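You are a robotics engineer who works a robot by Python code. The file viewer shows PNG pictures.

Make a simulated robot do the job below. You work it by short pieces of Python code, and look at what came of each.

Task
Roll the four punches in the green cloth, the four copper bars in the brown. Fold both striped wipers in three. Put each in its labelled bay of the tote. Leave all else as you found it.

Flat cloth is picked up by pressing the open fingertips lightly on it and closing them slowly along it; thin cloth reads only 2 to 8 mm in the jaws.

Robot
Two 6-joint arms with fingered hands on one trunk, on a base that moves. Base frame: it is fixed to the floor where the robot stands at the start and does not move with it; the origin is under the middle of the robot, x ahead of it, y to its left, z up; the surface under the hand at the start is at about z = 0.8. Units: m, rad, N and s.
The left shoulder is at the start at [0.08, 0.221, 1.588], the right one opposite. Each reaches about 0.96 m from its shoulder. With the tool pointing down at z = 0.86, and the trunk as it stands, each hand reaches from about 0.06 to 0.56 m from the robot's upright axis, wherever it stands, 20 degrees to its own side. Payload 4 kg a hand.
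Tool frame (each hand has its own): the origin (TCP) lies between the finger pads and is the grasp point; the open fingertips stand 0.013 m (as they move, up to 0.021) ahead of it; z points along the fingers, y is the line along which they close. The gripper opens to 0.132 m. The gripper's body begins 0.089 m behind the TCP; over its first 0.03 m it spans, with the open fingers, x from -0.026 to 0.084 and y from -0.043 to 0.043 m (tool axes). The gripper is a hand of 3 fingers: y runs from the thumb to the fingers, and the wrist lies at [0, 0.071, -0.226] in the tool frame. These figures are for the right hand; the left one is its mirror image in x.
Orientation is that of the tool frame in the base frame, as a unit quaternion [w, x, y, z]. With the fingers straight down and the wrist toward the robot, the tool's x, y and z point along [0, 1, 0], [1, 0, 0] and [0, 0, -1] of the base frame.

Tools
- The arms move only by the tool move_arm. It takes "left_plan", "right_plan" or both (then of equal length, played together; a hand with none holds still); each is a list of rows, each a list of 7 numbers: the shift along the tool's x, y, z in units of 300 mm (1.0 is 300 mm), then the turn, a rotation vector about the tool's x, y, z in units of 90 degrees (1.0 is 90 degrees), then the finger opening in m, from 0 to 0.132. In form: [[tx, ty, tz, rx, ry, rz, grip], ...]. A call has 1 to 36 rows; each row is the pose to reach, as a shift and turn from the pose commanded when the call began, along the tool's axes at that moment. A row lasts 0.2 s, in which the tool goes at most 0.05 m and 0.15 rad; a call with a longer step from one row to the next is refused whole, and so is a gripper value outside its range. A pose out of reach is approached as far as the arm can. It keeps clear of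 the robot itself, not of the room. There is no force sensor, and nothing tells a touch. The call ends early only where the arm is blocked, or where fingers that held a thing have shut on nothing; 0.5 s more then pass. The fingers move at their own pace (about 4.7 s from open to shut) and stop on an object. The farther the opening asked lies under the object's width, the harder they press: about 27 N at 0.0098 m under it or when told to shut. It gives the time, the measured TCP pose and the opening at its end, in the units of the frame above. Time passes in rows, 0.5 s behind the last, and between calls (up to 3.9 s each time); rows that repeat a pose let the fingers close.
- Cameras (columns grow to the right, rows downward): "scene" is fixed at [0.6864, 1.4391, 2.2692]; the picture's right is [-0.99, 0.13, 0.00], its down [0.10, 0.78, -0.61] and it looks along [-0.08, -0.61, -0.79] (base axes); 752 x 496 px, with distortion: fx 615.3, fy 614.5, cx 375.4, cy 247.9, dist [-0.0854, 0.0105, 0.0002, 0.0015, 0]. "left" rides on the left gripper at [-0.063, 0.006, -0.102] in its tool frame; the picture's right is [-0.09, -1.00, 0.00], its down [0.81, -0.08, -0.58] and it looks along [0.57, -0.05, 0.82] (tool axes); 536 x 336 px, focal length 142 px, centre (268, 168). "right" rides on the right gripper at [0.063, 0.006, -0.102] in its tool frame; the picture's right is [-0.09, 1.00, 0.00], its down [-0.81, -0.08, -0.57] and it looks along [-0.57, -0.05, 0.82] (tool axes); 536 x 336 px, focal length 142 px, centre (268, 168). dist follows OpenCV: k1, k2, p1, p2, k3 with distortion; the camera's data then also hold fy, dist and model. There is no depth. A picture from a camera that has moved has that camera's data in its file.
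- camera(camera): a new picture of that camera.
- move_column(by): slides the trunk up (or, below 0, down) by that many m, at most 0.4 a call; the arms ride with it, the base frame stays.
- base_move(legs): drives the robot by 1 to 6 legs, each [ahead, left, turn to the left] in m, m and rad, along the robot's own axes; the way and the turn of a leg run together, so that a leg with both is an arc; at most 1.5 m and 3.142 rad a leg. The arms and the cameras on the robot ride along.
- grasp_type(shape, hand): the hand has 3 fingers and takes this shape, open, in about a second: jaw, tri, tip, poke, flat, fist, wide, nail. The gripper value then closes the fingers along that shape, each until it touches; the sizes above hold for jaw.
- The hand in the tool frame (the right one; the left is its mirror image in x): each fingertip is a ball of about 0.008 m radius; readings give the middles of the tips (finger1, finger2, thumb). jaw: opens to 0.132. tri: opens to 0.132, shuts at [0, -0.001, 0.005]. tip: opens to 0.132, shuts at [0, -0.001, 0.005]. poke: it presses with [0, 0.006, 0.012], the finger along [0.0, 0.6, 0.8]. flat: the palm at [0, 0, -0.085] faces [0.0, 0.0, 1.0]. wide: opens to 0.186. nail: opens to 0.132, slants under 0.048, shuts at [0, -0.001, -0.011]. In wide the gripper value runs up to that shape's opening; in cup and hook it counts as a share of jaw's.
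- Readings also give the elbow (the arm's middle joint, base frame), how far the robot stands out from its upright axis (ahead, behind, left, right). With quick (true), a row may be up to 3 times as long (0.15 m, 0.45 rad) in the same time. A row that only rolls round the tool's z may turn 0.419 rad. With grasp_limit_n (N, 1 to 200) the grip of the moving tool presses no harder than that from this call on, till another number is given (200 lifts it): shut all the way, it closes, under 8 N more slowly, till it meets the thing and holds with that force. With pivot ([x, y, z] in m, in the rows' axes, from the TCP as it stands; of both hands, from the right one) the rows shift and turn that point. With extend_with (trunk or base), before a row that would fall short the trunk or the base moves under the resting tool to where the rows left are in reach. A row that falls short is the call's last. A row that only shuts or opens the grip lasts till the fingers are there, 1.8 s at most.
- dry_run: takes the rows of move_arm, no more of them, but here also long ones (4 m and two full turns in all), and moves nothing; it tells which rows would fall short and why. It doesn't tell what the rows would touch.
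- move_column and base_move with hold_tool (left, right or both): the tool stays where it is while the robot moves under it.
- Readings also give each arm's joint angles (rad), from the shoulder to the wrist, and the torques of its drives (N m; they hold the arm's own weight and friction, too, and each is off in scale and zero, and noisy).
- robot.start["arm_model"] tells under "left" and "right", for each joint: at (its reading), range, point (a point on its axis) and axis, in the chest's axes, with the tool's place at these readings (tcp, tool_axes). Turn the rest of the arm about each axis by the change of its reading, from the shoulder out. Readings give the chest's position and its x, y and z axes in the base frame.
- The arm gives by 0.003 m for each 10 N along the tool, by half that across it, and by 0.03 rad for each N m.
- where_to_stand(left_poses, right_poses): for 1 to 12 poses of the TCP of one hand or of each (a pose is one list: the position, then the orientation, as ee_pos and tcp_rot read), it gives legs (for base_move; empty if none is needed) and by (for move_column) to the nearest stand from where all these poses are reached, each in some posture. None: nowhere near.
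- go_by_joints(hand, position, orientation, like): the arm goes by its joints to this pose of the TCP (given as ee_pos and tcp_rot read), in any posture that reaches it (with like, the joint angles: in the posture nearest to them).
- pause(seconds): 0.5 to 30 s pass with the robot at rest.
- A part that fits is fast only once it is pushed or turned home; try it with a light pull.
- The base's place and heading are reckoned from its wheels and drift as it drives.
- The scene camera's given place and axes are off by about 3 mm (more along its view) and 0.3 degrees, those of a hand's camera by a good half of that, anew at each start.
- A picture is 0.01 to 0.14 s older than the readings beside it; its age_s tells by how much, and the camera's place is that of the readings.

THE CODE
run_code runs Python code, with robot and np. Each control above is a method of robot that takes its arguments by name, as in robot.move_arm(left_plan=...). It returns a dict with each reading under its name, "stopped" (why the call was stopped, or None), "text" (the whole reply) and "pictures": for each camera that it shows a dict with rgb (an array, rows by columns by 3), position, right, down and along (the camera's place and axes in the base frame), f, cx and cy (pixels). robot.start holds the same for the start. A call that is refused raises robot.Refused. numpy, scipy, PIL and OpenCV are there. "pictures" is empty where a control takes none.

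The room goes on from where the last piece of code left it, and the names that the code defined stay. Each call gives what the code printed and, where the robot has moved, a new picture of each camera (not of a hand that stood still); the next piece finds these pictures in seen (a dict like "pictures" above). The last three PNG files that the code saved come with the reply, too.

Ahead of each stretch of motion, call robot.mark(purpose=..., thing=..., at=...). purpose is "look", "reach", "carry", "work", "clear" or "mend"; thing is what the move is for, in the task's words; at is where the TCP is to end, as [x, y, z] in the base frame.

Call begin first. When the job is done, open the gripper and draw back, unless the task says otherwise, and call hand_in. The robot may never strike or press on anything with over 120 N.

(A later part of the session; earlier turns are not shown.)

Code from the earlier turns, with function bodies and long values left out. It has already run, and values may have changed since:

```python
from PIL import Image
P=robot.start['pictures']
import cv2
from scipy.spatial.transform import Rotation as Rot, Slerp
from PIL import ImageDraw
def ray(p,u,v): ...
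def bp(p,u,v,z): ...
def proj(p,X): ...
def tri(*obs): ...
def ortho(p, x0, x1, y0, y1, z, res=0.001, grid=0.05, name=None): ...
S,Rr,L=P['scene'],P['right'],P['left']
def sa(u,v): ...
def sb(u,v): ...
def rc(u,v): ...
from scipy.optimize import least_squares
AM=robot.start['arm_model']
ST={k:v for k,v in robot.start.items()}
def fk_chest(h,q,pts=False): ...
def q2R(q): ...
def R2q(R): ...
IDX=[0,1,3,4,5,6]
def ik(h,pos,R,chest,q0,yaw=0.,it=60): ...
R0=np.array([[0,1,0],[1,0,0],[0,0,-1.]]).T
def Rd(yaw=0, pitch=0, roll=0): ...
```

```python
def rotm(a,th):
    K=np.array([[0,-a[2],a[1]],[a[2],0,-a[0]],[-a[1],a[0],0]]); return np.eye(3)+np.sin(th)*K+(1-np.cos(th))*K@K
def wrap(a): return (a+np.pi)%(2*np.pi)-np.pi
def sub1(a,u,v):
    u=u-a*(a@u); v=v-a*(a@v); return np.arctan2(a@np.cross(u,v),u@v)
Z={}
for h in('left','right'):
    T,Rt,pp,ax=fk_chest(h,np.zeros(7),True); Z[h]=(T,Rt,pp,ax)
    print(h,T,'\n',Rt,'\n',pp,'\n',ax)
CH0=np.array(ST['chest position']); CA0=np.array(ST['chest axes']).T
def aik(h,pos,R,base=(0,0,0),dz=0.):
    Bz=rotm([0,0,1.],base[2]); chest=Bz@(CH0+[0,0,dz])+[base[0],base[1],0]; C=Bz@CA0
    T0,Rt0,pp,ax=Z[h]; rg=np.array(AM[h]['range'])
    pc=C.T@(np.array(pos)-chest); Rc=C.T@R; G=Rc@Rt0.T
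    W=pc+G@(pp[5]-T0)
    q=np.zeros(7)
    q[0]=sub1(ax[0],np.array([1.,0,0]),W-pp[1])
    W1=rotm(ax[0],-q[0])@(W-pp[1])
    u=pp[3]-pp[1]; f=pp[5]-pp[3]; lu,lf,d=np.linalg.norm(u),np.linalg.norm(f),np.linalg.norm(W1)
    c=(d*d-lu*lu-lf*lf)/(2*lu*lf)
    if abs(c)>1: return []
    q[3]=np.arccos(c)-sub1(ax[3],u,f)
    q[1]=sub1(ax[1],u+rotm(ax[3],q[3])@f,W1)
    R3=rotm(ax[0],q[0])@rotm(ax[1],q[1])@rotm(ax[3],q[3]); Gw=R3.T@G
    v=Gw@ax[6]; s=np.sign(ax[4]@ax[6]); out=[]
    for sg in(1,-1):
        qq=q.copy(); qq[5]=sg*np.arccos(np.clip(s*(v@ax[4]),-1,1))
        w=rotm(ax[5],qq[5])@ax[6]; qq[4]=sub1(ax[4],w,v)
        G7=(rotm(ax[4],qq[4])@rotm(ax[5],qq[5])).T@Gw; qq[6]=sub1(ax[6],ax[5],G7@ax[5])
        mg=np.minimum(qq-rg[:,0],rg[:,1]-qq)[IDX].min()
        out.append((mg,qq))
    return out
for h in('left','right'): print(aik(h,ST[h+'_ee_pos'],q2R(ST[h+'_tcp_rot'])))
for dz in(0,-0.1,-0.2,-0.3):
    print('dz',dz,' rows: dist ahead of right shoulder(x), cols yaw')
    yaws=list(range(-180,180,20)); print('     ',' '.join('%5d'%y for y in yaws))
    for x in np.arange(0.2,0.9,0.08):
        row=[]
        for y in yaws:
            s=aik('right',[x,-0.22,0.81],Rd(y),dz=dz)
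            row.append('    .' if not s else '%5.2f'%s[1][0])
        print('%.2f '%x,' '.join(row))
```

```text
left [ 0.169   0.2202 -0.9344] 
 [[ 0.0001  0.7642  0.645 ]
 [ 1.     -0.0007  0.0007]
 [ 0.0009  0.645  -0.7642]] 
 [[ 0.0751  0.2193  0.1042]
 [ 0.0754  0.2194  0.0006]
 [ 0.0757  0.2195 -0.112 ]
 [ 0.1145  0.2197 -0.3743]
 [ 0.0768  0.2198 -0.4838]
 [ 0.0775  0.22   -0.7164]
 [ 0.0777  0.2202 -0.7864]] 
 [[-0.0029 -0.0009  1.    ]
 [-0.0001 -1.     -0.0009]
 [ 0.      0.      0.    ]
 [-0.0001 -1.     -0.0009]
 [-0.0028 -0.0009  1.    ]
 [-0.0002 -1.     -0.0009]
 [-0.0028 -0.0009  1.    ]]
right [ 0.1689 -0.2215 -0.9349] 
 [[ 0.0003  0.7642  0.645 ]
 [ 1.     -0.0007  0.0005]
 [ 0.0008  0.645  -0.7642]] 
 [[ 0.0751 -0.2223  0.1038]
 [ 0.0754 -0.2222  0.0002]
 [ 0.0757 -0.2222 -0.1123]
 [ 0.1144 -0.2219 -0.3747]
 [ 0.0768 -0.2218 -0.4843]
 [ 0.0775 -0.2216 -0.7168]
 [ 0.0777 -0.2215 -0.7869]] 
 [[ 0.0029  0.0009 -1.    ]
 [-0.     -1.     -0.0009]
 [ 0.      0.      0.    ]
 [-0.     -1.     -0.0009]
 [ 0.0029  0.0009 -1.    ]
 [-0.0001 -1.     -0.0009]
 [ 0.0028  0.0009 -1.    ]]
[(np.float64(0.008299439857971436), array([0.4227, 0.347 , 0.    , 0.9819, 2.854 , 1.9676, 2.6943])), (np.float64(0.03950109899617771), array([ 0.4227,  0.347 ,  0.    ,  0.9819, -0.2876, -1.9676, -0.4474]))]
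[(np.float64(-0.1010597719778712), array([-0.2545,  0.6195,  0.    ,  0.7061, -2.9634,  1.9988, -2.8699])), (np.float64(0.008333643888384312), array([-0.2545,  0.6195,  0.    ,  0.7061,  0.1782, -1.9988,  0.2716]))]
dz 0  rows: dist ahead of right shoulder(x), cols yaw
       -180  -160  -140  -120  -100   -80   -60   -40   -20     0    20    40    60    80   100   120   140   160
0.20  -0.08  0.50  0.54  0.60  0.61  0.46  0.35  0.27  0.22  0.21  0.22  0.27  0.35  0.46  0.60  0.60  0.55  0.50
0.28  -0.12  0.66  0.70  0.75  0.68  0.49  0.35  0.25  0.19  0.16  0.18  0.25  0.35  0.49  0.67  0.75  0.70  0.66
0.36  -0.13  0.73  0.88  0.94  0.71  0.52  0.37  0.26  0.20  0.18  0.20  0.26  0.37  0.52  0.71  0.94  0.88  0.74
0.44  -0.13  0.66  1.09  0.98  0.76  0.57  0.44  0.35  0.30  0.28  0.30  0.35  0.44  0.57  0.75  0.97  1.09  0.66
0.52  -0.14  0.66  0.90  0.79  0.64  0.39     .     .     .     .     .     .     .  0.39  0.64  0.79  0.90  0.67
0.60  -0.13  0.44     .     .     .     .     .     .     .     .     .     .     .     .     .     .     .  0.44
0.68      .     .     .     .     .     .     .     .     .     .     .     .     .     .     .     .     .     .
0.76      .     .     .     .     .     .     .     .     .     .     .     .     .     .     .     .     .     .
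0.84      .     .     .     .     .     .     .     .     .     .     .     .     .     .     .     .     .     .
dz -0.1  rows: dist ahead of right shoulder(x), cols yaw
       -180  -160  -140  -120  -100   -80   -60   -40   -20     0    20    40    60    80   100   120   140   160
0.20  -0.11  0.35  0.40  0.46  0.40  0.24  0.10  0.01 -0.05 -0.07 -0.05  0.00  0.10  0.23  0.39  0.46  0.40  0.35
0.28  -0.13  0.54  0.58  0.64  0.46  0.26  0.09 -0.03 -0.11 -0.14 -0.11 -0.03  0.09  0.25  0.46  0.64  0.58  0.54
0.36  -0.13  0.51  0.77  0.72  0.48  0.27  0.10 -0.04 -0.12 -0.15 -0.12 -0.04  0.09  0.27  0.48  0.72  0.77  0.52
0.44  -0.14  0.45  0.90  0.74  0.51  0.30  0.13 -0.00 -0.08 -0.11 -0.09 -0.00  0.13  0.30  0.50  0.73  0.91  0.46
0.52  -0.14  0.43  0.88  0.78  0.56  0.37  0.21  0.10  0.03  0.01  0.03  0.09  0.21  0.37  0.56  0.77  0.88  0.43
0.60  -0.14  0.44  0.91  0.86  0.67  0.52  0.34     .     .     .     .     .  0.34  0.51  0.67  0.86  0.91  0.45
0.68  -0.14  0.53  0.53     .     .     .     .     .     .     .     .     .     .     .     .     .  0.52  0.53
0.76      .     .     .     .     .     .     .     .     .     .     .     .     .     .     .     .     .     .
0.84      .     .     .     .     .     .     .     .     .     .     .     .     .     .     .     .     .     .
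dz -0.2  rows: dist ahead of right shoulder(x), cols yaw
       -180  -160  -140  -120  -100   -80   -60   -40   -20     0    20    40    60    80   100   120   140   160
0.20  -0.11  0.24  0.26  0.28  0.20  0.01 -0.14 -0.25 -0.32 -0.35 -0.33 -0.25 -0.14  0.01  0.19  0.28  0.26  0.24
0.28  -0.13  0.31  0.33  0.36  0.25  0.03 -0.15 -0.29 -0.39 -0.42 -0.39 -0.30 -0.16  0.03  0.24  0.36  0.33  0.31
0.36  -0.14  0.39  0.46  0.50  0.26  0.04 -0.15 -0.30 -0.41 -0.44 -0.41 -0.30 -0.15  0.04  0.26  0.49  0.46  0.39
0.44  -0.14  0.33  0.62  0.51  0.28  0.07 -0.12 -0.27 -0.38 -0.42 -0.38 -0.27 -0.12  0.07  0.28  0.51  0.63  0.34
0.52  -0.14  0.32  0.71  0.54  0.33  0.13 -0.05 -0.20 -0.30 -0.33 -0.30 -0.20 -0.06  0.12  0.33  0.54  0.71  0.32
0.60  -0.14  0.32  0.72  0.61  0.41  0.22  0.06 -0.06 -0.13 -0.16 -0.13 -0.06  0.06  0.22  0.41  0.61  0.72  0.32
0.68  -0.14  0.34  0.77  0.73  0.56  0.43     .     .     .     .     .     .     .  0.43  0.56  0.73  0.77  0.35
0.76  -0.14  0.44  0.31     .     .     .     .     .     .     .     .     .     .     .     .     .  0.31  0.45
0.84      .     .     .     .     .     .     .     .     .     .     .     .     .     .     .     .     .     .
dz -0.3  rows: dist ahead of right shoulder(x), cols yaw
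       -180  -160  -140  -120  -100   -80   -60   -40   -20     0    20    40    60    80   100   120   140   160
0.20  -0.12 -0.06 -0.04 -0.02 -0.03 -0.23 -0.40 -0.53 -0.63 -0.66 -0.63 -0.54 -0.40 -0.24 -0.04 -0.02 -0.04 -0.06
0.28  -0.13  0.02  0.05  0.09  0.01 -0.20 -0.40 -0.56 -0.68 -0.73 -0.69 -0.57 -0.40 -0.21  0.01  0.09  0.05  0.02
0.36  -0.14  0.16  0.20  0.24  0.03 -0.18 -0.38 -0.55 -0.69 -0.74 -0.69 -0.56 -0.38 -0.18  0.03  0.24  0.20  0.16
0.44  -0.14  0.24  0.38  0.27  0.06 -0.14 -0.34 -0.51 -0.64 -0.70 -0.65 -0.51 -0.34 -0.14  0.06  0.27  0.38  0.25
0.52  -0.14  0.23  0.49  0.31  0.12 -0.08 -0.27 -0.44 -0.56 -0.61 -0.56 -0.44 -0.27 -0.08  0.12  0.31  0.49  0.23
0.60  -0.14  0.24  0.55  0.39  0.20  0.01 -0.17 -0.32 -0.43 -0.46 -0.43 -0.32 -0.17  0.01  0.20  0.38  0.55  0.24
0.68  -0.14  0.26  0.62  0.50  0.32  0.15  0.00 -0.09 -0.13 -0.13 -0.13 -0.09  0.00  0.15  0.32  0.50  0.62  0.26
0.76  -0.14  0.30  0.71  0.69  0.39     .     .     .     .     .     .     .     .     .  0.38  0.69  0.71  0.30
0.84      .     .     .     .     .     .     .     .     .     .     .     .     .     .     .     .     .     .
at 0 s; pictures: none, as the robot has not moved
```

```python
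im=Image.fromarray(S['rgb'])
a=np.array(im.crop((230,400,560,496)).resize((1320,384),Image.LANCZOS)).astype(float)
Image.fromarray((255*(a/255)**0.55).astype(np.uint8)).save('a.png')
a=np.array(im.crop((440,0,680,360)).resize((720,1080),Image.LANCZOS)).astype(float)
Image.fromarray((255*(a/255)**0.6).astype(np.uint8)).save('b.png')
for z in(0.2,0.25,0.3,0.35):
    print(z,bp(S,524,277,z),bp(S,552,272,z),bp(S,508,236,z),bp(S,563,295,z),bp(S,500,308,z),bp(S,475,214,z))
print(bp(S,470,490,0.2),bp(S,420,494,0.2))
for poses in ([[0.88,-0.225,0.81]+R2q(Rd(-170))],[[0.88,-0.225,0.81]+R2q(Rd(-170)),[0.42,0.357,0.81]+R2q(Rd(0))]):
    r=robot.where_to_stand(right_poses=poses); print(r['text'])
```

```text
0.2 [-0.106   0.0718  0.2   ] [-0.2294  0.0622  0.2   ] [-0.0962 -0.1489  0.2   ] [-0.2397  0.1792  0.2   ] [0.0303 0.2062 0.2   ] [ 0.018  -0.2908  0.2   ]
0.25 [-0.0868  0.1049  0.25  ] [-0.2073  0.0955  0.25  ] [-0.0773 -0.1106  0.25  ] [-0.2174  0.2096  0.25  ] [0.0461 0.236  0.25  ] [ 0.0341 -0.249   0.25  ]
0.3 [-0.0677  0.1379  0.3   ] [-0.1852  0.1288  0.3   ] [-0.0583 -0.0722  0.3   ] [-0.195   0.2401  0.3   ] [0.062  0.2658 0.3   ] [ 0.0503 -0.2072  0.3   ]
0.35 [-0.0485  0.171   0.35  ] [-0.163  0.162  0.35 ] [-0.0394 -0.0338  0.35  ] [-0.1726  0.2705  0.35  ] [0.0779 0.2956 0.35  ] [ 0.0664 -0.1654  0.35  ]
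[0.302  0.8871 0.2   ] [0.4677 0.8781 0.2   ]
legs: [[0.225, 0.0, 0.0]]
by: -0.3
legs: [[0.15, 0.0, 0.0], [0.0, 0.0, 0.524]]
by: -0.3
at 0 s; pictures: scene, a.png, b.png
```

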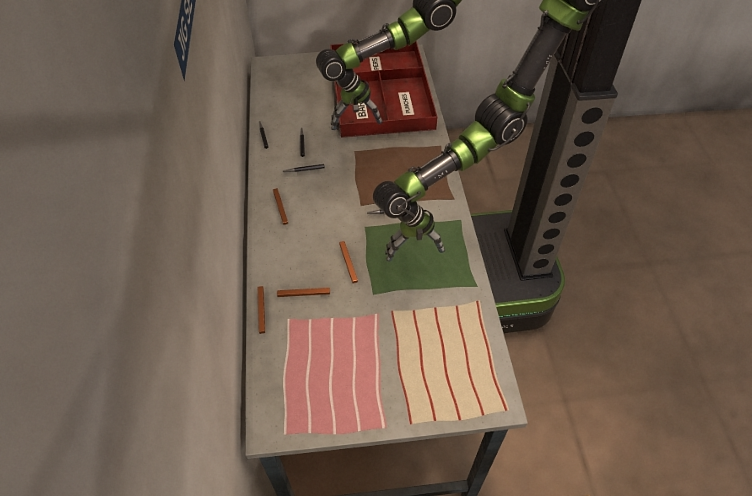

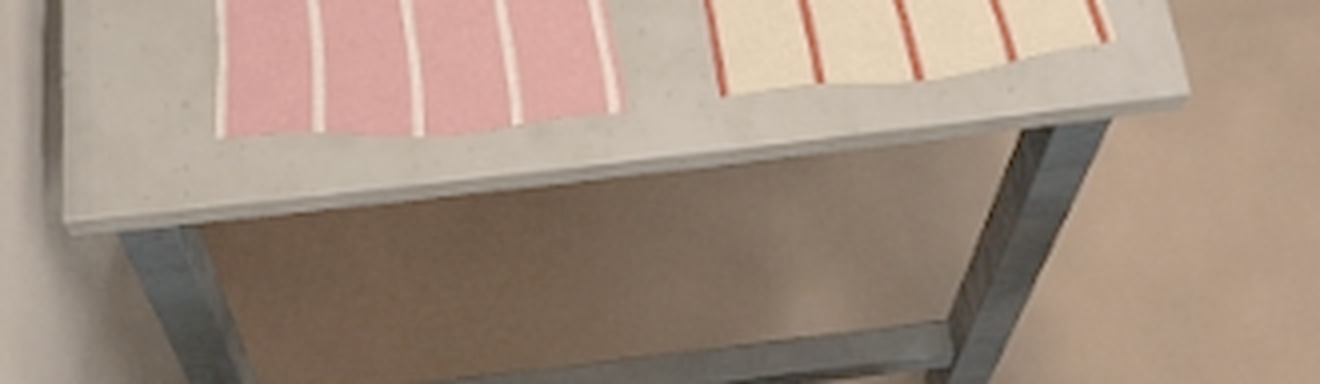

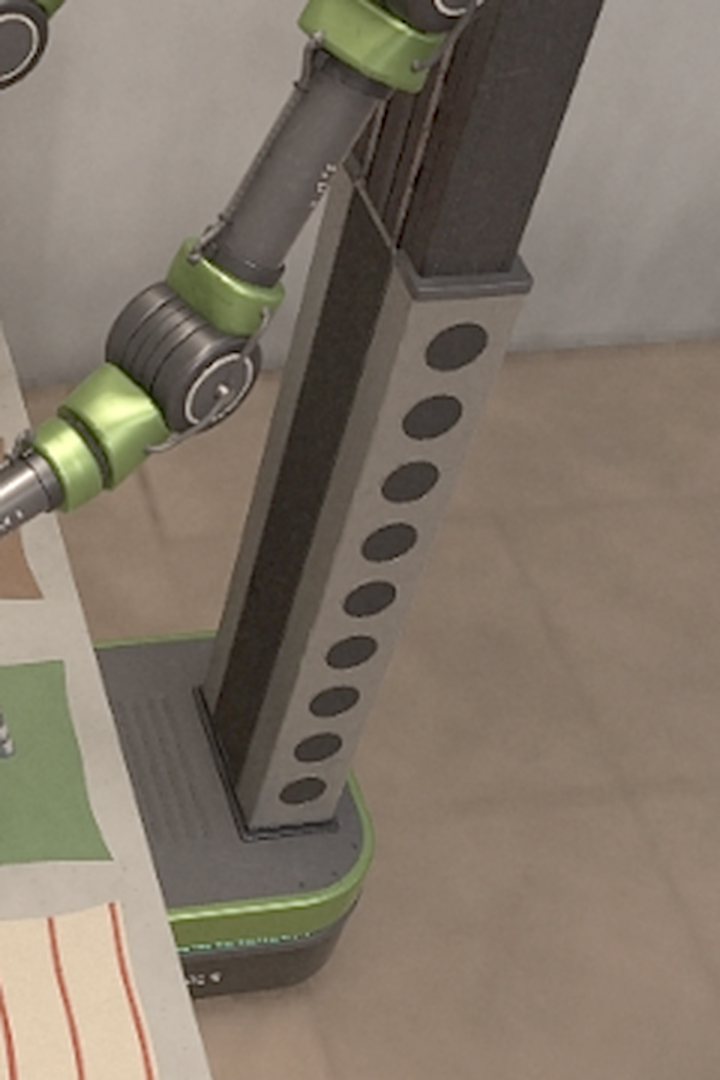

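```python
HANDS=('left','right')
CMD={h:[np.array(ST[h+'_ee_pos']),q2R(np.array(ST[h+'_tcp_rot'])),0.132] for h in HANDS}
for h in HANDS: CMD[h][1]=R0.copy()
LOG=[]
def upd(r):
    for k,v in r.items():
        if k not in('pictures',): ST[k]=v
    LOG.append({k:v for k,v in r.items() if k!='pictures'})
def sync(hs=HANDS):
    for h in hs:
        CMD[h][0]=np.array(ST[h+'_ee_pos']); CMD[h][1]=q2R(np.array(ST[h+'_tcp_rot']))
def W(p,R=None,g=None,v=0.045,b=0.04,w=0.14): return dict(p=np.array(p,float),R=R,g=g,v=v,b=b,w=w)
def dense(start,wps):
    Ps=[np.array(start[0])];Rs=[start[1]];Gs=[start[2]]
    for w in wps:
        Ps.append(w['p']);Rs.append(Rs[-1] if w['R'] is None else w['R']);Gs.append(Gs[-1] if w['g'] is None else w['g'])
    n=len(wps); sl=Slerp(np.arange(n+1),Rot.from_matrix(np.array(Rs))); Ps=np.array(Ps)
    u=np.linspace(0,n,n*120+1); seg=np.minimum(u.astype(int),n-1); f=u-seg
    p=Ps[seg]*(1-f)[:,None]+Ps[seg+1]*f[:,None]
    Ls=np.linalg.norm(np.diff(Ps,axis=0),axis=1)
    for i in range(1,n):
        b=min(wps[i-1]['b'],Ls[i-1]*0.5,Ls[i]*0.5)
        if b<1e-4: continue
        a0,a1=i-b/Ls[i-1],i+b/Ls[i]; A=Ps[i]+(Ps[i-1]-Ps[i])*b/Ls[i-1]; B=Ps[i]+(Ps[i+1]-Ps[i])*b/Ls[i]
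        m=(u>=a0)&(u<=a1); t=np.where(u[m]<i,0.5*(u[m]-a0)/(i-a0),0.5+0.5*(u[m]-i)/(a1-i))[:,None]
        p[m]=(1-t)**2*A+2*t*(1-t)*Ps[i]+t*t*B
    R=sl(u); g=np.interp(u,np.arange(n+1),Gs)
    v=np.array([w['v'] for w in wps])[seg[:-1]]; ww=np.array([w['w'] for w in wps])[seg[:-1]]
    ds=np.linalg.norm(np.diff(p,axis=0),axis=1); da=(R[1:]*R[:-1].inv()).magnitude()
    dl=np.maximum(np.maximum(ds,da*0.32),1e-7)
    dt=np.maximum(np.maximum(ds/v,da/ww),np.abs(np.diff(g))/0.0075); sp=dl/np.maximum(dt,1e-9)
    acc=0.016; s=0.008
    for i in range(len(sp)): s=min(sp[i],np.sqrt(s*s+2*acc*dl[i])); sp[i]=s
    s=0.005
    for i in range(len(sp)-1,-1,-1): s=min(sp[i],np.sqrt(s*s+2*acc*dl[i])); sp[i]=s
    t=np.r_[0,np.cumsum(dl/sp)]
    return t,u,p,sl,g
def plan(wl=None,wr=None,start=None,nmin=1):
    start=start or CMD
    D={h:dense(start[h],w) for h,w in(('left',wl),('right',wr)) if w}
    N=max(nmin,int(np.ceil(max(d[0][-1] for d in D.values()))))
    out={}
    for h,(t,u,p,sl,g) in D.items():
        tt=np.linspace(0,t[-1],N+1)[1:]; uu=np.clip(np.interp(tt,t,u),0,u[-1])
        pp=np.stack([np.interp(uu,u,p[:,k]) for k in range(3)],1)
        out[h]=[[pp[i],sl(uu[i]).as_matrix(),float(np.interp(uu[i],u,g))] for i in range(N)]
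    return out
def rows(h,poses):
    p0,Rc,_=CMD[h]
    return [[*map(float,Rc.T@(p-p0)/0.3),*map(float,Rot.from_matrix(Rc.T@R).as_rotvec()/(np.pi/2)),float(np.clip(g,0,0.186))] for p,R,g in poses]
def show(hs=HANDS):
    for h in hs:
        e=np.array(ST[h+'_ee_pos'])-CMD[h][0]; a=Rot.from_matrix(q2R(np.array(ST[h+'_tcp_rot']))@CMD[h][1].T).as_rotvec()
        print(h,'pos',ST[h+'_ee_pos'],'err mm',(e*1000).round(1),'rot err',np.degrees(a).round(1),'grip',ST[h+'_grip_width'],'q',ST[h+'_joint angles'],'tips',ST[h+'_fingertips'],'tq',ST[h+'_joint torques'])
    print('t',ST['time_s'],'base',ST['robot x, y, heading'],'chest',ST['chest position'],'stopped',ST['stopped'])
def run(pl,quiet=False,**kw):
    N=len(next(iter(pl.values()))); k=int(np.ceil(N/36)); edges=np.linspace(0,N,k+1).round().astype(int)
    for a,b in zip(edges[:-1],edges[1:]):
        r=robot.move_arm(**{h+'_plan':rows(h,ps[a:b]) for h,ps in pl.items()},**kw); upd(r)
        for h,ps in pl.items(): CMD[h]=[ps[b-1][0].copy(),ps[b-1][1].copy(),ps[b-1][2]]
        if r['stopped']:
            print('STOPPED',r['text']); show(pl.keys()); raise RuntimeError('stopped')
    if not quiet: print('rows',N); show(pl.keys())
    return r
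def dry(pl):
    N=len(next(iter(pl.values()))); idx=np.unique(np.linspace(0,N-1,min(N,36)).round().astype(int))
    r=robot.dry_run(**{h+'_plan':rows(h,[ps[i] for i in idx]) for h,ps in pl.items()}); print(N,r['text'])
def cam(c):
    return robot.camera(camera=c)['pictures'][c]
pl=plan(wl=[W([0.477,0.176,0.868],Rd(90),0.03)])
dry(pl)
# punch stand search for the right hand
def best(h,p,R,base,dz):
    s=aik(h,p,R,base,dz); return s[1][0] if s else -9
res=[]
for bx in np.arange(0.04,0.19,0.02):
  for by in np.arange(-0.05,0.21,0.025):
    for dz in np.arange(-0.34,-0.08,0.02):
        T=[([0.88,-0.215,0.815],Rd(-170)),([0.748,-0.16,0.815],Rd(-180)),([0.735,-0.04,0.815],Rd(-87)),([0.47,0.357,0.83],Rd(0,25)),([0.47,0.357,0.87],Rd(0,25))]
        ms=[]
        for p,R in T:
            s=aik('right',p,R,(bx,by,0),dz)
            ms.append(-9 if not s else (s[1][0] if s[1][1][3]>0.35 else -1))
        res.append((min(ms),bx,by,dz,ms))
res.sort(key=lambda x:-x[0])
for x in res[:12]: print(np.round(x[:4],3),np.round(x[4],2))
```

```text
15 left hand would fall short: row 4 (row 4: joint 5 at its end (1 is at the shoulder); short by 0.018 m and 0.122 rad; another posture of the arm reaches the last pose; with extend_with the robot looks for a place from which the rows are in reach)
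left fingertips at the last pose, as now bent (base frame): [[0.488, 0.249, 0.864], [0.464, 0.249, 0.864], [0.476, 0.1, 0.865]]
[ 0.165  0.18   0.175 -0.14 ] [0.56 0.21 0.36 0.28 0.16]
[ 0.148  0.18   0.15  -0.12 ] [0.46 0.15 0.44 0.36 0.25]
[ 0.144  0.18   0.2   -0.14 ] [0.44 0.28 0.34 0.26 0.14]
[ 0.134  0.18   0.15  -0.14 ] [0.57 0.13 0.39 0.3  0.19]
[ 0.125  0.16   0.15  -0.14 ] [0.36 0.13 0.42 0.3  0.19]
[ 0.121  0.18   0.15  -0.16 ] [0.51 0.12 0.35 0.25 0.13]
[ 0.113  0.16   0.15  -0.16 ] [0.55 0.11 0.37 0.24 0.13]
[ 0.11   0.18   0.175 -0.16 ] [0.58 0.19 0.32 0.22 0.11]
[ 0.106  0.16   0.175 -0.16 ] [0.48 0.18 0.34 0.22 0.11]
[ 0.089  0.18   0.2   -0.16 ] [0.62 0.26 0.29 0.2  0.09]
[ 0.08  0.18  0.15 -0.18] [0.47 0.11 0.3  0.19 0.08]
[ 0.078  0.14   0.15  -0.18 ] [0.49 0.09 0.35 0.19 0.08]
at 0 s; pictures: scene
```

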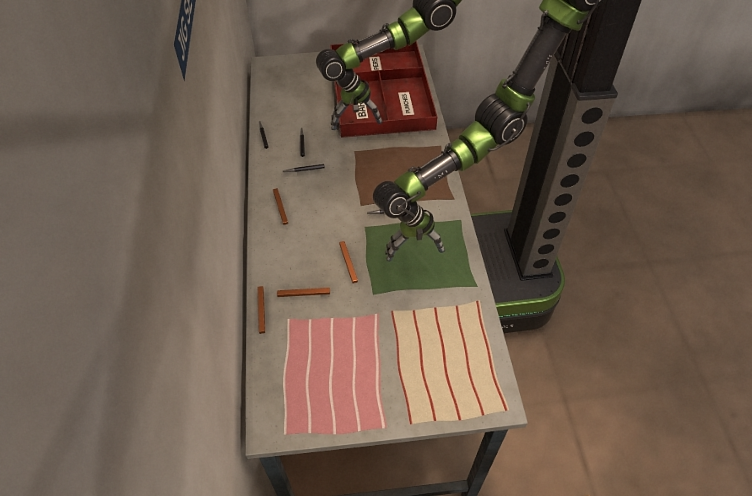

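```python
def state():
    b=ST['robot x, y, heading']; return (b[0]+0.0018,b[1]+0.0011,b[2]+0.002), ST['chest position'][2]-CH0[2]
def chk(pl,base=None,dz=None,verbose=False):
    b,d=state(); base=b if base is None else base; dz=d if dz is None else dz
    for h,ps in pl.items():
        ms=[];qs=[]
        for p,R,g in ps:
            s=aik(h,p,R,base,dz); ms.append(s[1][0] if s else -9); qs.append(s[1][1] if s else np.zeros(7))
        qs=np.array(qs); print(h,'N',len(ps),'min margin %.2f at %d'%(min(ms),int(np.argmin(ms))),'max joint step %.2f'%(np.abs(np.diff(qs,axis=0)).max() if len(qs)>1 else 0),'end q',qs[-1].round(2))
        if verbose: print(qs.round(2))
pl=plan(wl=[W([0.477,0.176,0.868],Rd(-90),0.03)])
chk(pl); 
r=robot.dry_run(left_plan=rows('left',pl['left'])); print(r['text'])
if 'short' not in r['text']:
    robot.mark(purpose='reach',thing='punch between the cloths',at=[0.477,0.176,0.868])
    r=run(pl)
```

```text
left N 15 min margin 0.05 at 0 max joint step 0.06 end q [-0.28  0.15  0.    1.14 -0.67 -1.54 -1.18]
every row is in reach
left fingertips at the last pose, as now bent (base frame): [[0.464, 0.101, 0.864], [0.488, 0.101, 0.864], [0.476, 0.25, 0.865]]
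rows 15
left pos [0.4765, 0.1754, 0.8687] err mm [-0.5 -0.6  0.7] rot err [-0.1  0.2 -0.1] grip 0.0327 q [-0.286, 0.141, 0.0, 1.166, -0.663, -1.546, -1.187] tips [[-0.0121, 0.0224, 0.0039], [0.0118, 0.0219, 0.0037], [0.0002, -0.0233, 0.0027]] tq [0.66, 10.51, -0.69, 5.49, -0.52, -0.09, 0.11]
t 3.6 base [-0.0018, -0.0011, -0.002] chest [0.0045, 0.0002, 1.5874] stopped None
at 4 s; pictures: scene, left
```

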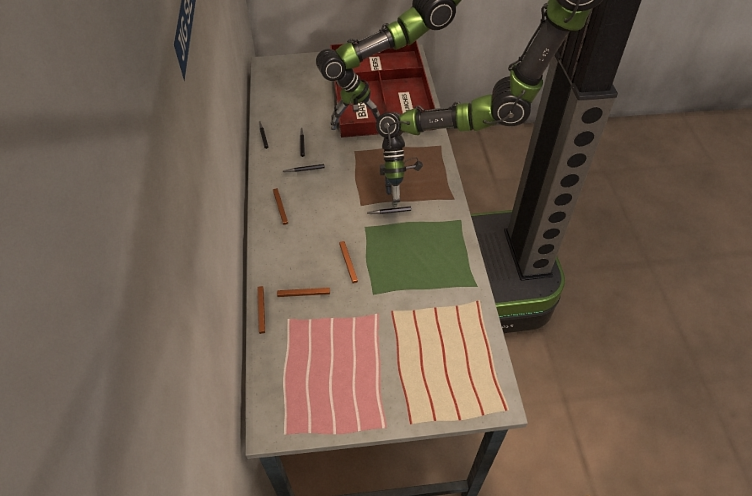

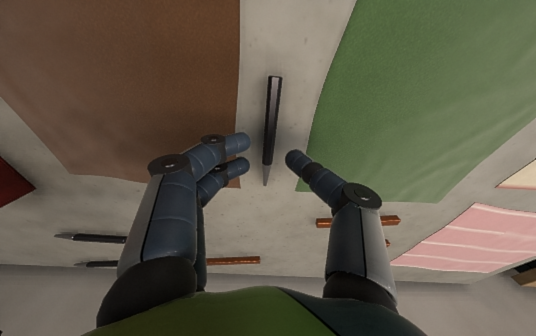

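```python
L1=seen['left']; S1=seen['scene']
print({a:b for a,b in L1.items() if a!='rgb'})
def zoom(p,u0,v0,u1,v1,k,name,gamma=1.0,grid=10):
    im=Image.fromarray(p['rgb']).crop((u0,v0,u1,v1)).resize(((u1-u0)*k,(v1-v0)*k),Image.BICUBIC)
    if gamma!=1: im=Image.fromarray((255*(np.array(im)/255.)**gamma).astype(np.uint8))
    if grid:
        d=ImageDraw.Draw(im,'RGBA')
        for u in range(-(-u0//grid)*grid,u1,grid):
            x=(u-u0+0.5)*k; d.line([(x,0),(x,8)],fill=(255,255,0,255)); d.text((x+2,8),str(u),fill=(255,255,0,255))
        for v in range(-(-v0//grid)*grid,v1,grid):
            y=(v-v0+0.5)*k; d.line([(0,y),(8,y)],fill=(255,255,0,255)); d.text((10,y-5),str(v),fill=(255,255,0,255))
    if name: im.save(name)
    return im
zoom(L1,180,60,380,230,6,'a.png',0.7)
ortho(L1,0.3,1.0,-0.25,0.65,0.8,0.0007,0.05,'b.png')
zoom(L1,0,0,536,336,3,'c.png',0.8,20)
```

```text
{'position': array([0.4135, 0.1699, 0.9718]), 'right': array([-0.0926,  0.9957, -0.0008]), 'down': array([0.8171, 0.0764, 0.5713]), 'along': array([ 0.5689,  0.0522, -0.8208]), 'f': 142.4, 'cx': 268.0, 'cy': 168.0, 'age_s': 0.046}
at 4 s; pictures: a.png, b.png, c.png
```

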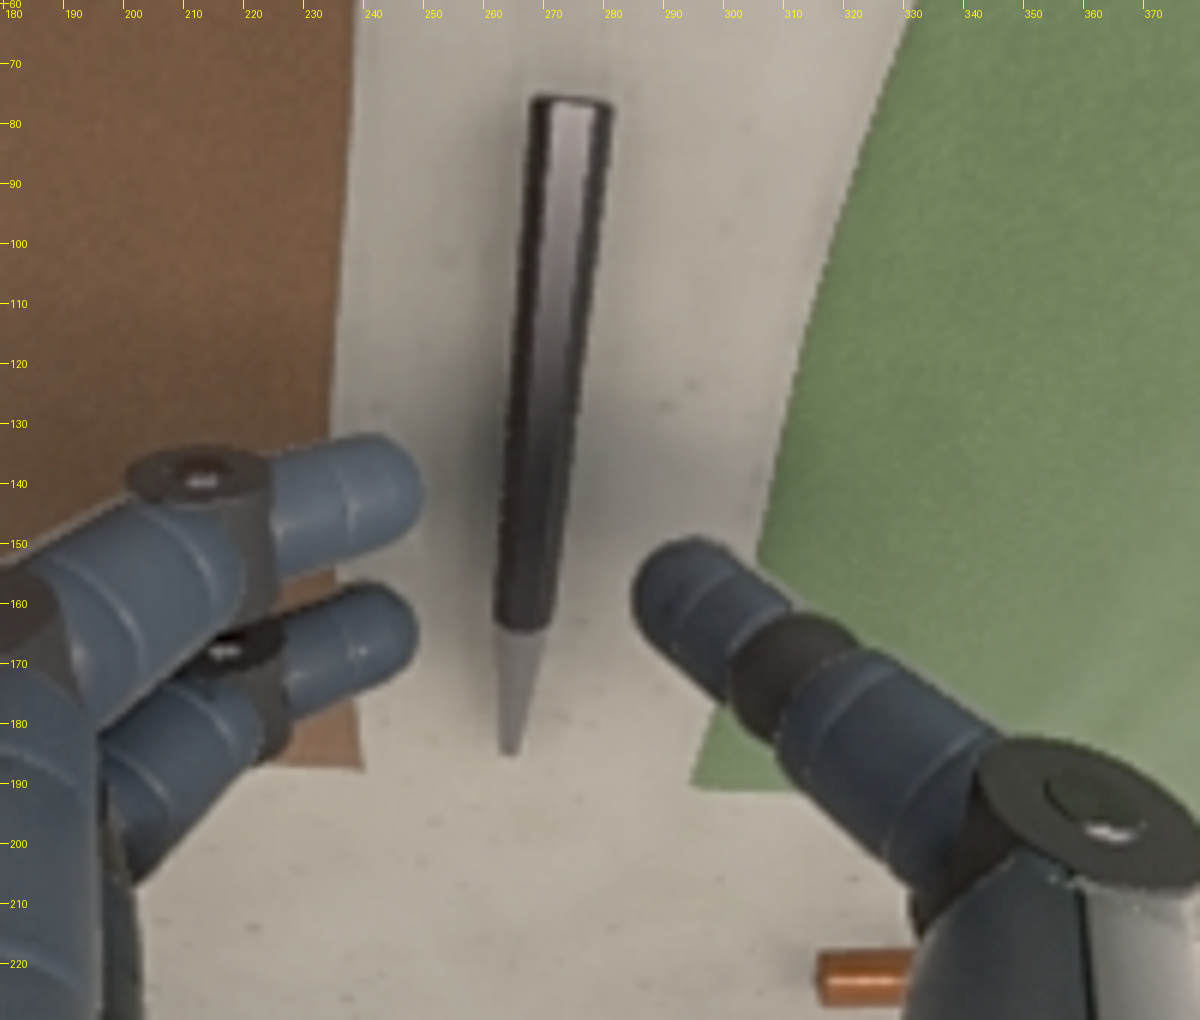

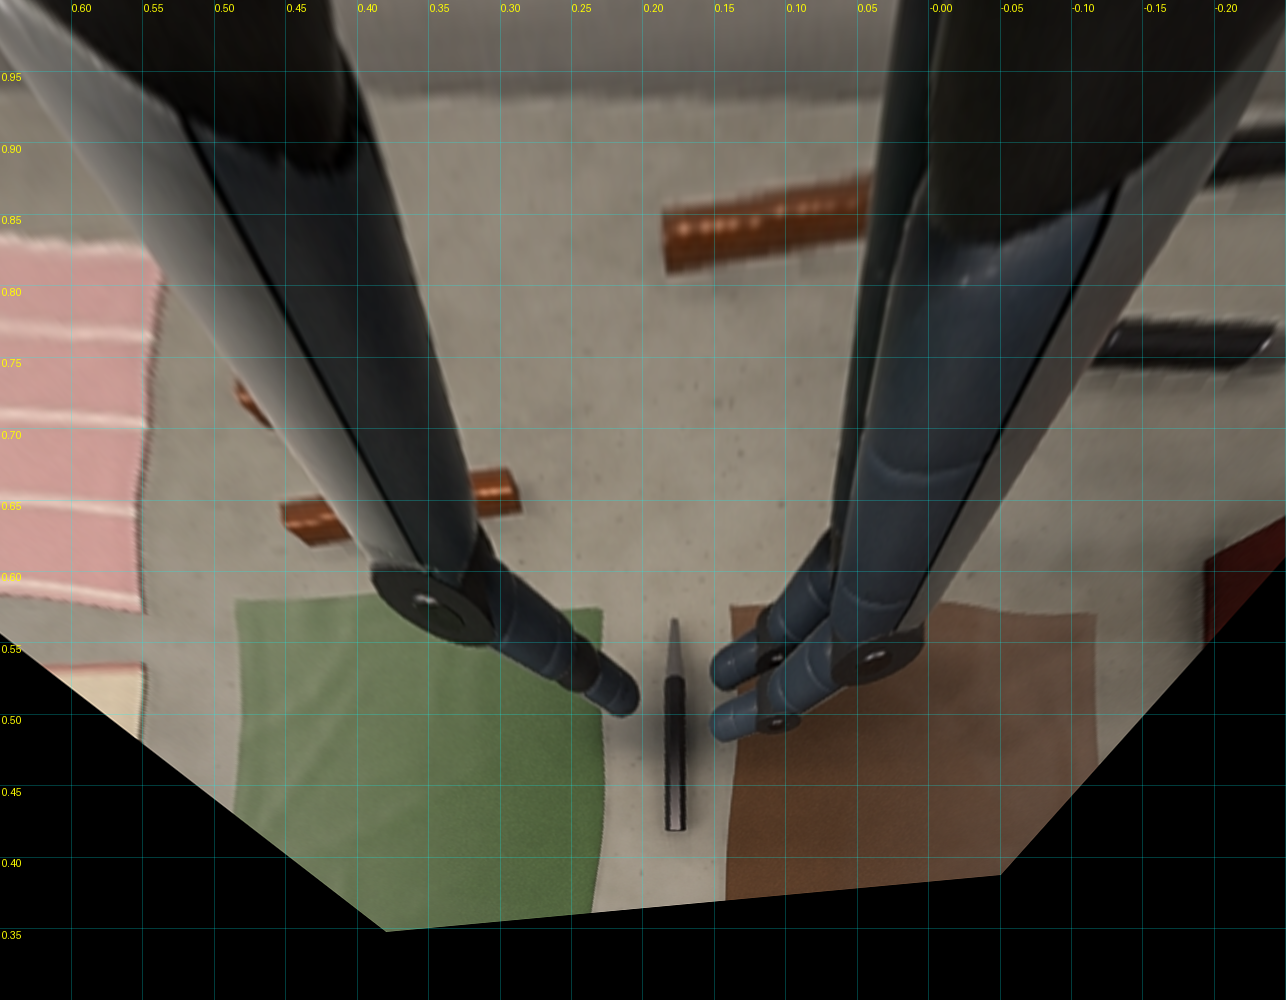

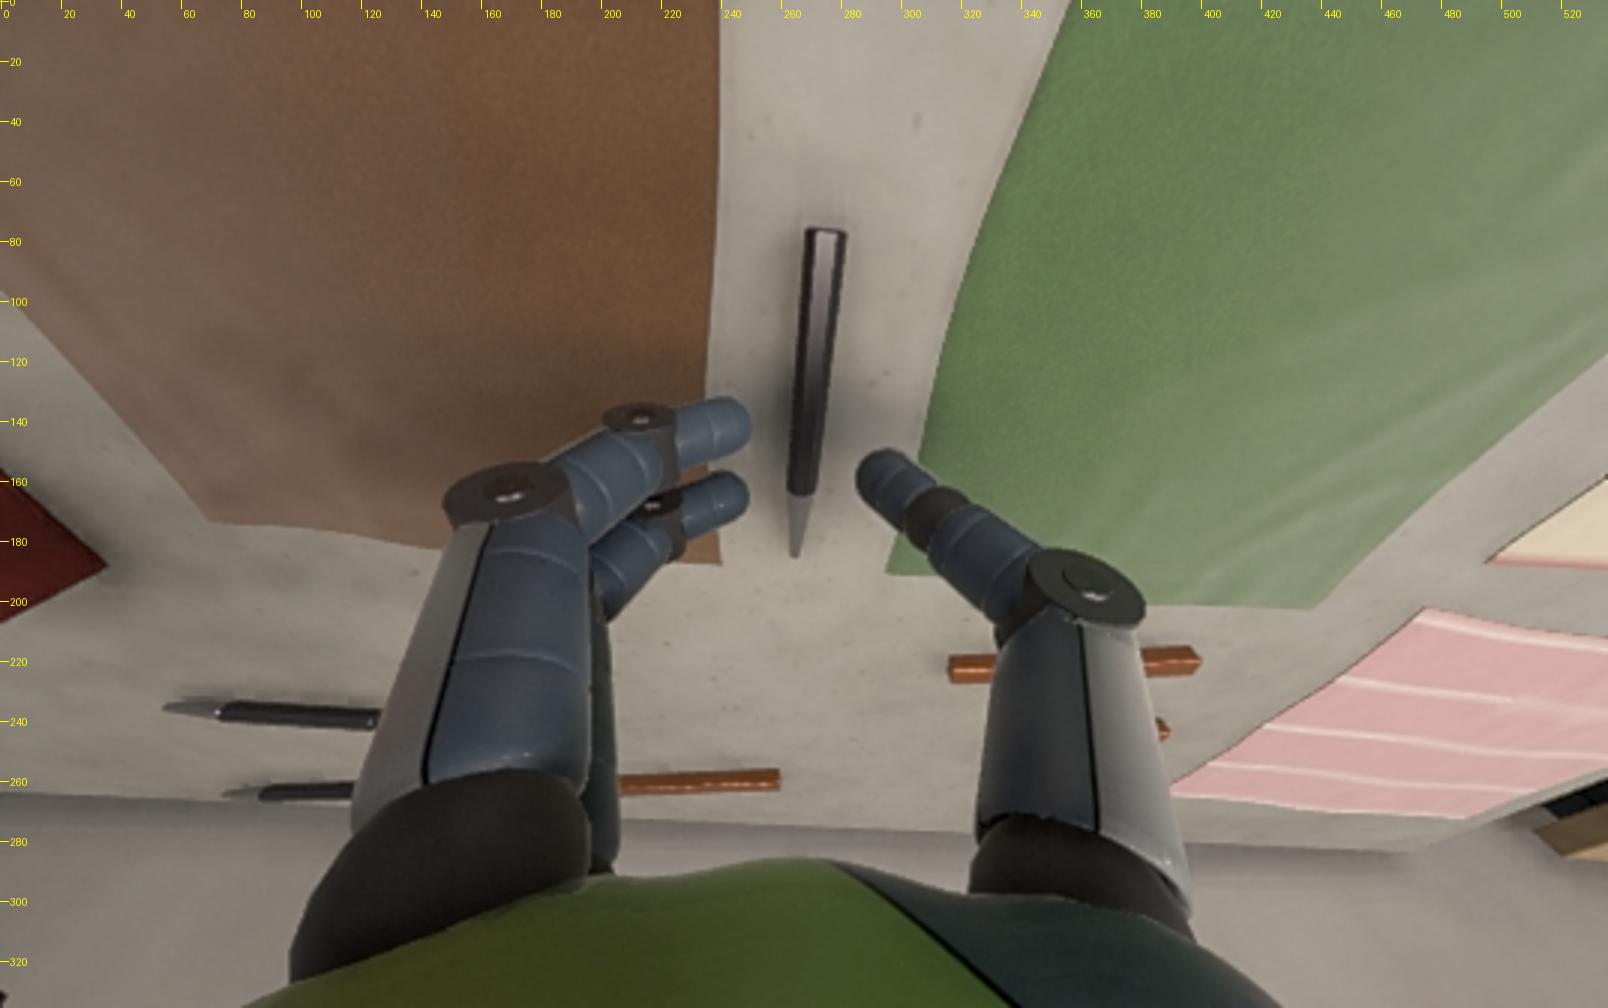

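```python
def subpix(p,u,v,win=3):
    k=4; rgb=p['rgb'].astype(np.float32); u0,v0=int(round(u)),int(round(v)); r=8
    pad=np.pad(rgb,((r,r),(r,r),(0,0)),mode='edge')[v0:v0+2*r+1,u0:u0+2*r+1]
    X=pad.reshape(-1,3); X=X-X.mean(0); c=np.linalg.svd(X,full_matrices=False)[2][0]
    g=cv2.resize((X@c).reshape(2*r+1,2*r+1).astype(np.float32),None,fx=k,fy=k,interpolation=cv2.INTER_CUBIC)
    pt=np.array([[[(u-u0+r+0.5)*k-0.5,(v-v0+r+0.5)*k-0.5]]],np.float32)
    cv2.cornerSubPix(g,pt,(win*k+2,win*k+2),(3,3),(3,40,0.01))
    return (pt[0,0,0]+0.5)/k-0.5-r+u0,(pt[0,0,1]+0.5)/k-0.5-r+v0
OB={ # name:{view:(u,v)}
'br_fr':{'S':sa(499,486),'R':rc(822,389),'L1':(69.5,173)},
'br_nr':{'S':sa(843,464),'R':rc(364,416)},
'br_fl':{'S':sa(523,703),'L1':(240.3,188)},
'gr_fr':{'S':sa(541,788),'L1':(294.5,191)},
'gr_fl':{'S':sb(574,339),'L1':(437.5,202.7)},
'w1_fr':{'S':sb(644,404),'L':(217.5,182),'L1':(494.5,187)},
'w2_nr':{'S':sb(593,415),'L':(199,182),'L1':(474.5,201.5)},
'w2_fr':{'S':sb(230,436),'L':(47.5,165.3)},
'w2_nl':{'S':sb(627,871),'L':(210.3,259.6)},
'w1_fl':{'S':sb(719,858),'L':(229.5,260.3)},
'w2_fl':{'S':sb(217,898),'L1':(488,272.5)},
'tote':{'S':sa(444,428),'R':rc(882,486),'L1':(35.5,188)},
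'tote2':{'S':sa(826,397),'R':rc(442,517)},
}
V={'S':S,'R':Rr,'L':L,'L1':L1}
tiles=[]
for n,o in OB.items():
    for vn,(u,v) in list(o.items()):
        uu,vv=subpix(V[vn],u,v)
        if np.hypot(uu-u,vv-v)>1.2 or n.startswith('w') or n.startswith('tote'): uu,vv=u,v
        o[vn]=(uu,vv); u0,v0=int(u)-8,int(v)-8
        t=zoom(V[vn],u0,v0,u0+17,v0+17,10,None,0.8,0); d=ImageDraw.Draw(t); x,y=(uu-u0+.5)*10,(vv-v0+.5)*10
        d.ellipse([x-2,y-2,x+2,y+2],fill=(0,255,255)); d.text((2,2),n+' '+vn,fill=(255,255,0)); tiles.append(t)
M=Image.new('RGB',(8*172,4*172))
for i,t in enumerate(tiles): M.paste(t,((i%8)*172,(i//8)*172))
M.save('a.png')
def tipimg(p,st,h,name,box,k=6):
    im=zoom(p,*box,k,None,0.6); d=ImageDraw.Draw(im); R=q2R(np.array(st[h+'_tcp_rot']))
    for t in st[h+'_fingertips']:
        X=np.array(st[h+'_ee_pos'])+R@np.array(t); o=np.array(p['position']); a=X-o; D=np.linalg.norm(a); a/=D
        e1=np.cross(a,[0.3,0.5,0.2]);e1/=np.linalg.norm(e1);e2=np.cross(a,e1)
        for th in np.linspace(0,6.28,40):
            u,v=proj(p,X+0.008*(np.cos(th)*e1+np.sin(th)*e2)); x,y=(u-box[0]+.5)*k,(v-box[1]+.5)*k; d.ellipse([x-1,y-1,x+1,y+1],fill=(255,0,0))
    im.save(name)
tipimg(L1,ST,'left','b.png',(200,110,340,200),8)
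tipimg(Rr,robot.start,'right','c.png',(160,110,390,190),6)
```

```text
at 4 s; pictures: a.png, b.png, c.png
```

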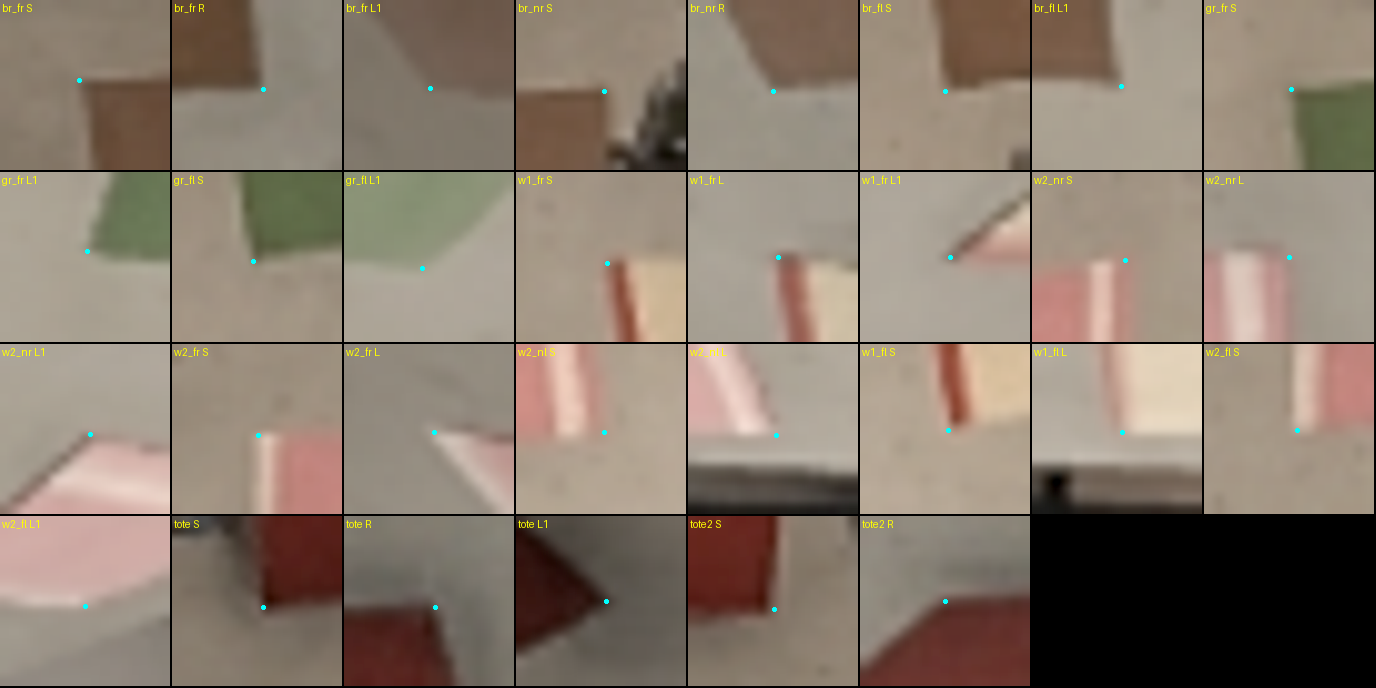

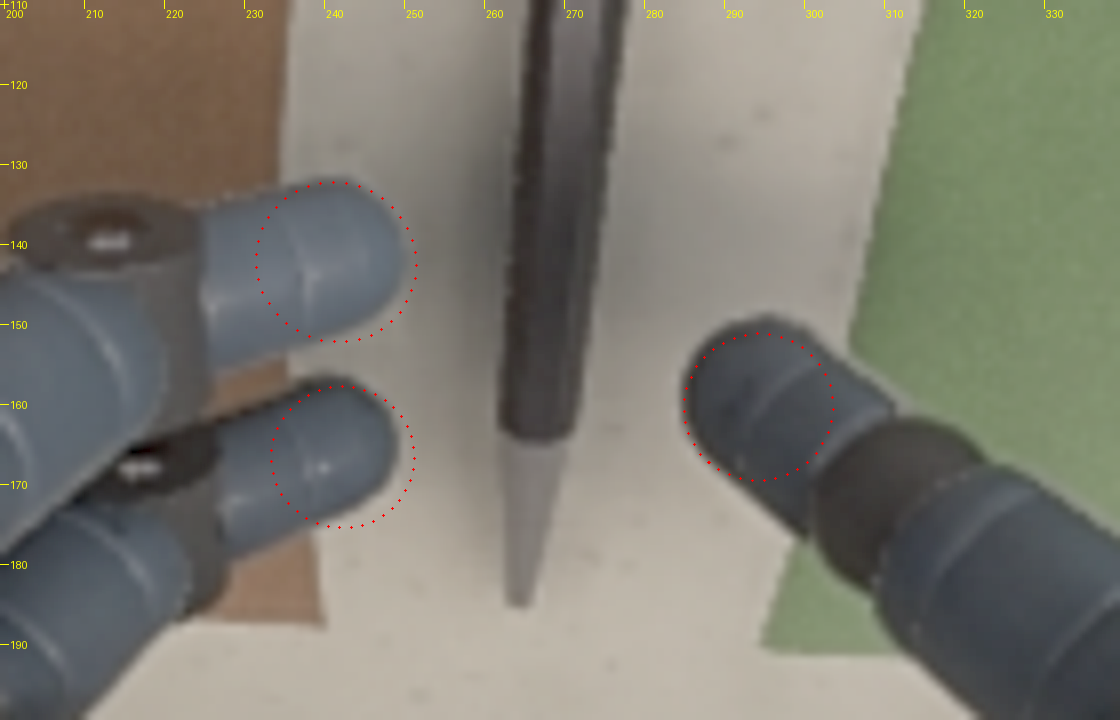

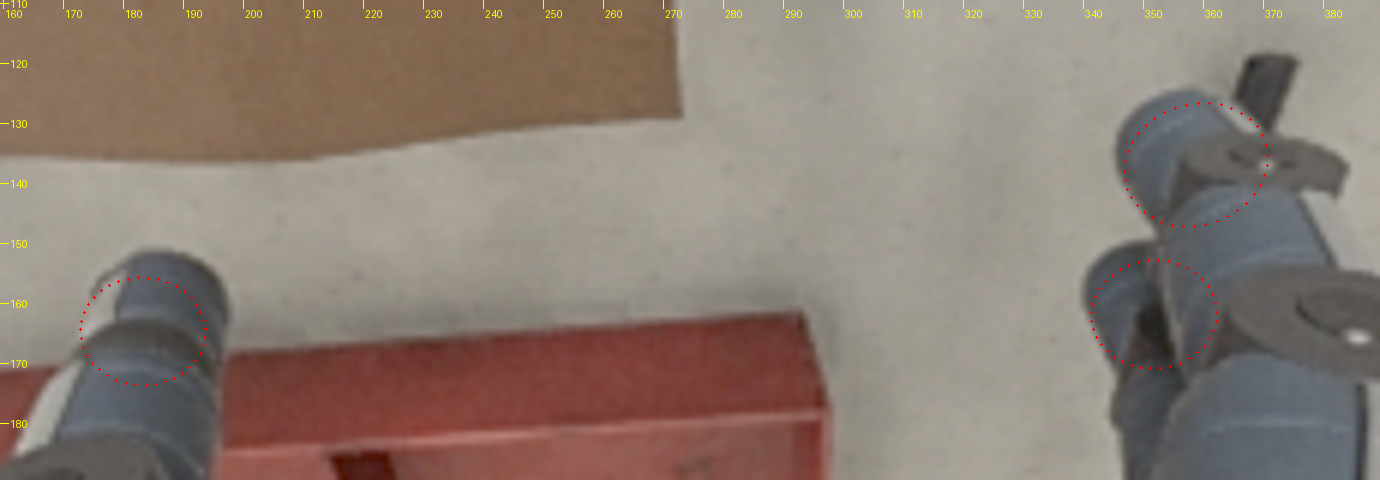

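```python
def corr(p,c):
    A=np.array([p['right'],p['down'],p['along']],float).T
    q=dict(p); q['position']=np.array(p['position'])+A@c[:3]; B=A@Rot.from_rotvec(c[3:]).as_matrix()
    q['right'],q['down'],q['along']=B.T; return q
CAMOF={'S':'scene','R':'right','L':'left','L1':'left'}
def ba(OB,V,CAMOF,extra=None,zfix=None):
    names=list(OB); x0=[0.]*18+[0.803]
    for n in names:
        vn=list(OB[n])[-1]; x0+=list(bp(V[vn],*OB[n][vn],0.803)[:2])
    def f(x):
        C={'scene':x[:6],'left':x[6:12],'right':x[12:18]}; VV={k:corr(v,C[CAMOF[k]]) for k,v in V.items()}; e=[]
        for i,n in enumerate(names):
            X=np.r_[x[19+2*i:21+2*i],x[18]+(0 if n.startswith('tote') else 0.0015)]
            for vn,uv in OB[n].items(): e+=list((proj(VV[vn],X)-uv)/0.4)
        e+=list(x[:3]/0.004)+list(x[3:6]/0.005)
        for k in(6,12): e+=list(x[k:k+3]/0.0017)+list(x[k+3:k+6]/0.005)
        if zfix: e.append((x[18]-zfix)/0.0003)
        if extra:
            for vn,X,uv in extra: e+=list((proj(VV[vn],X)-uv)/0.8)
        return np.array(e)
    s=least_squares(f,x0,x_scale=0.003); cov=np.linalg.inv(s.jac.T@s.jac)
    print('z',s.x[18],'+-',np.sqrt(cov[18,18]),'rms',np.sqrt((s.fun**2).mean()))
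    C={'scene':s.x[:6],'left':s.x[6:12],'right':s.x[12:18]}; print(C)
    return C,s.x[18],{n:s.x[19+2*i:21+2*i] for i,n in enumerate(names)}
def tips(st,h): return [np.array(st[h+'_ee_pos'])+q2R(np.array(st[h+'_tcp_rot']))@np.array(t) for t in st[h+'_fingertips']]
tl=tips(ST,'left'); tr=tips(robot.start,'right')
EX=[('L1',tl[0],proj(L1,tl[0])+[-1.5,-0.7]),('L1',tl[1],proj(L1,tl[1])+[-2,-1.3]),('L1',tl[2],proj(L1,tl[2])+[0.5,-1.2]),
    ('R',tr[0],proj(Rr,tr[0])+[-1.3,-2]),('R',tr[1],proj(Rr,tr[1])+[-1.5,-2.5]),('R',tr[2],proj(Rr,tr[2])+[2.5,-3.5])]
CC,ZT,PT=ba(OB,V,CAMOF)
CC,ZT,PT=ba(OB,V,CAMOF,EX)
print(PT)
l1=corr(L1,CC['left'])
print(bp(l1,274.5,76,ZT+0.012),bp(l1,266.3,164.5,ZT+0.012),bp(l1,264.2,185,ZT+0.007), bp(l1,267.7,77,ZT+0.006),bp(l1,281.7,78,ZT+0.006))
# finger joints in the tool frame
Rl=q2R(np.array(ST['left_tcp_rot'])); 
for nm,(u,v),xx in(('dip',(212.5,139),-0.021),('pip',(168,163),-0.023),('th_ip',(362,194),-0.012),('th_d',(312,172),0.0)):
    o,d=ray(l1,u,v); o=Rl.T@(o-ST['left_ee_pos']); d=Rl.T@d; print(nm,o+d*(xx-o[0])/d[0])
```

```text
z 0.7990661940158491 +- 0.0015905141101411322 rms 0.5575372733049007
{'scene': array([-0.0006,  0.0001,  0.0019, -0.0045, -0.0026, -0.0015]), 'left': array([ 0.001 , -0.0002,  0.0025, -0.0018, -0.    , -0.0021]), 'right': array([ 0.0001,  0.0024, -0.0014, -0.0071, -0.0042,  0.0002])}
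z 0.7997268418353635 +- 0.001020569180502929 rms 0.5827704613532134
{'scene': array([-0.0006, -0.0002,  0.0023, -0.0045, -0.0026, -0.0027]), 'left': array([ 0.0007,  0.0004,  0.0024, -0.0016,  0.0013, -0.0029]), 'right': array([ 0.    ,  0.0017, -0.0027, -0.0081, -0.0026, -0.0022])}
{'br_fr': array([ 0.5706, -0.1119]), 'br_nr': array([ 0.2697, -0.1021]), 'br_fl': array([0.576 , 0.1415]), 'gr_fr': array([0.5725, 0.2285]), 'gr_fl': array([0.5779, 0.4808]), 'w1_fr': array([0.5339, 0.5427]), 'w2_nr': array([0.5692, 0.5449]), 'w2_fr': array([0.8215, 0.5322]), 'w2_nl': array([0.5912, 0.8756]), 'w1_fl': array([0.5324, 0.8744]), 'w2_fl': array([0.8434, 0.8631]), 'tote': array([ 0.6092, -0.1896]), 'tote2': array([ 0.2697, -0.1874])}
[0.4202 0.1771 0.8117] [0.5197 0.1783 0.8117] [0.5607 0.1786 0.8067] [0.4218 0.1708 0.8057] [0.4213 0.1845 0.8057]
dip [-0.021   0.0369 -0.0155]
pip [-0.023   0.0459 -0.0481]
th_ip [-0.012  -0.0502 -0.0471]
th_d [ 0.     -0.035  -0.0136]
at 4 s; pictures: none, as the robot has not moved
```

```python
ZT=0.800
def C(c,p=None): return corr(seen[c] if p is None else p,CC[c])
def grip(gl=None,gr=None,n=1,**kw):
    pl={h:[[CMD[h][0].copy(),CMD[h][1].copy(),g] for _ in range(n)] for h,g in(('left',gl),('right',gr)) if g is not None}
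    return run(pl,**kw)
g4=np.array([0.4805,0.1779,0.813])
robot.mark(purpose='reach',thing='punch between the cloths',at=list(g4))
pl=plan(wl=[W(g4+[0,0,0.02],Rd(-89.4),0.027,b=0.01),W(g4,None,0.024,v=0.012)])
pl['left']+= [[g4,Rd(-89.4),0.024],[g4,Rd(-89.4),0.0]]
r=run(pl,grasp_limit_n=15)
```

```text
rows 6
left pos [0.4803, 0.1771, 0.814] err mm [-0.2 -0.8  1. ] rot err [-0.3  0.2 -0.3] grip 0.0117 q [-0.278, 0.248, 0.0, 0.841, -0.675, -1.374, -1.051] tips [[-0.0116, 0.0113, 0.005], [0.0119, 0.0114, 0.0045], [0.0003, -0.014, 0.0034]] tq [0.08, 10.93, -0.57, 4.4, -0.52, -0.28, 0.07]
t 6.8 base [-0.0018, -0.0011, -0.002] chest [0.0044, 0.0003, 1.5874] stopped None
at 7 s; pictures: scene, left
```

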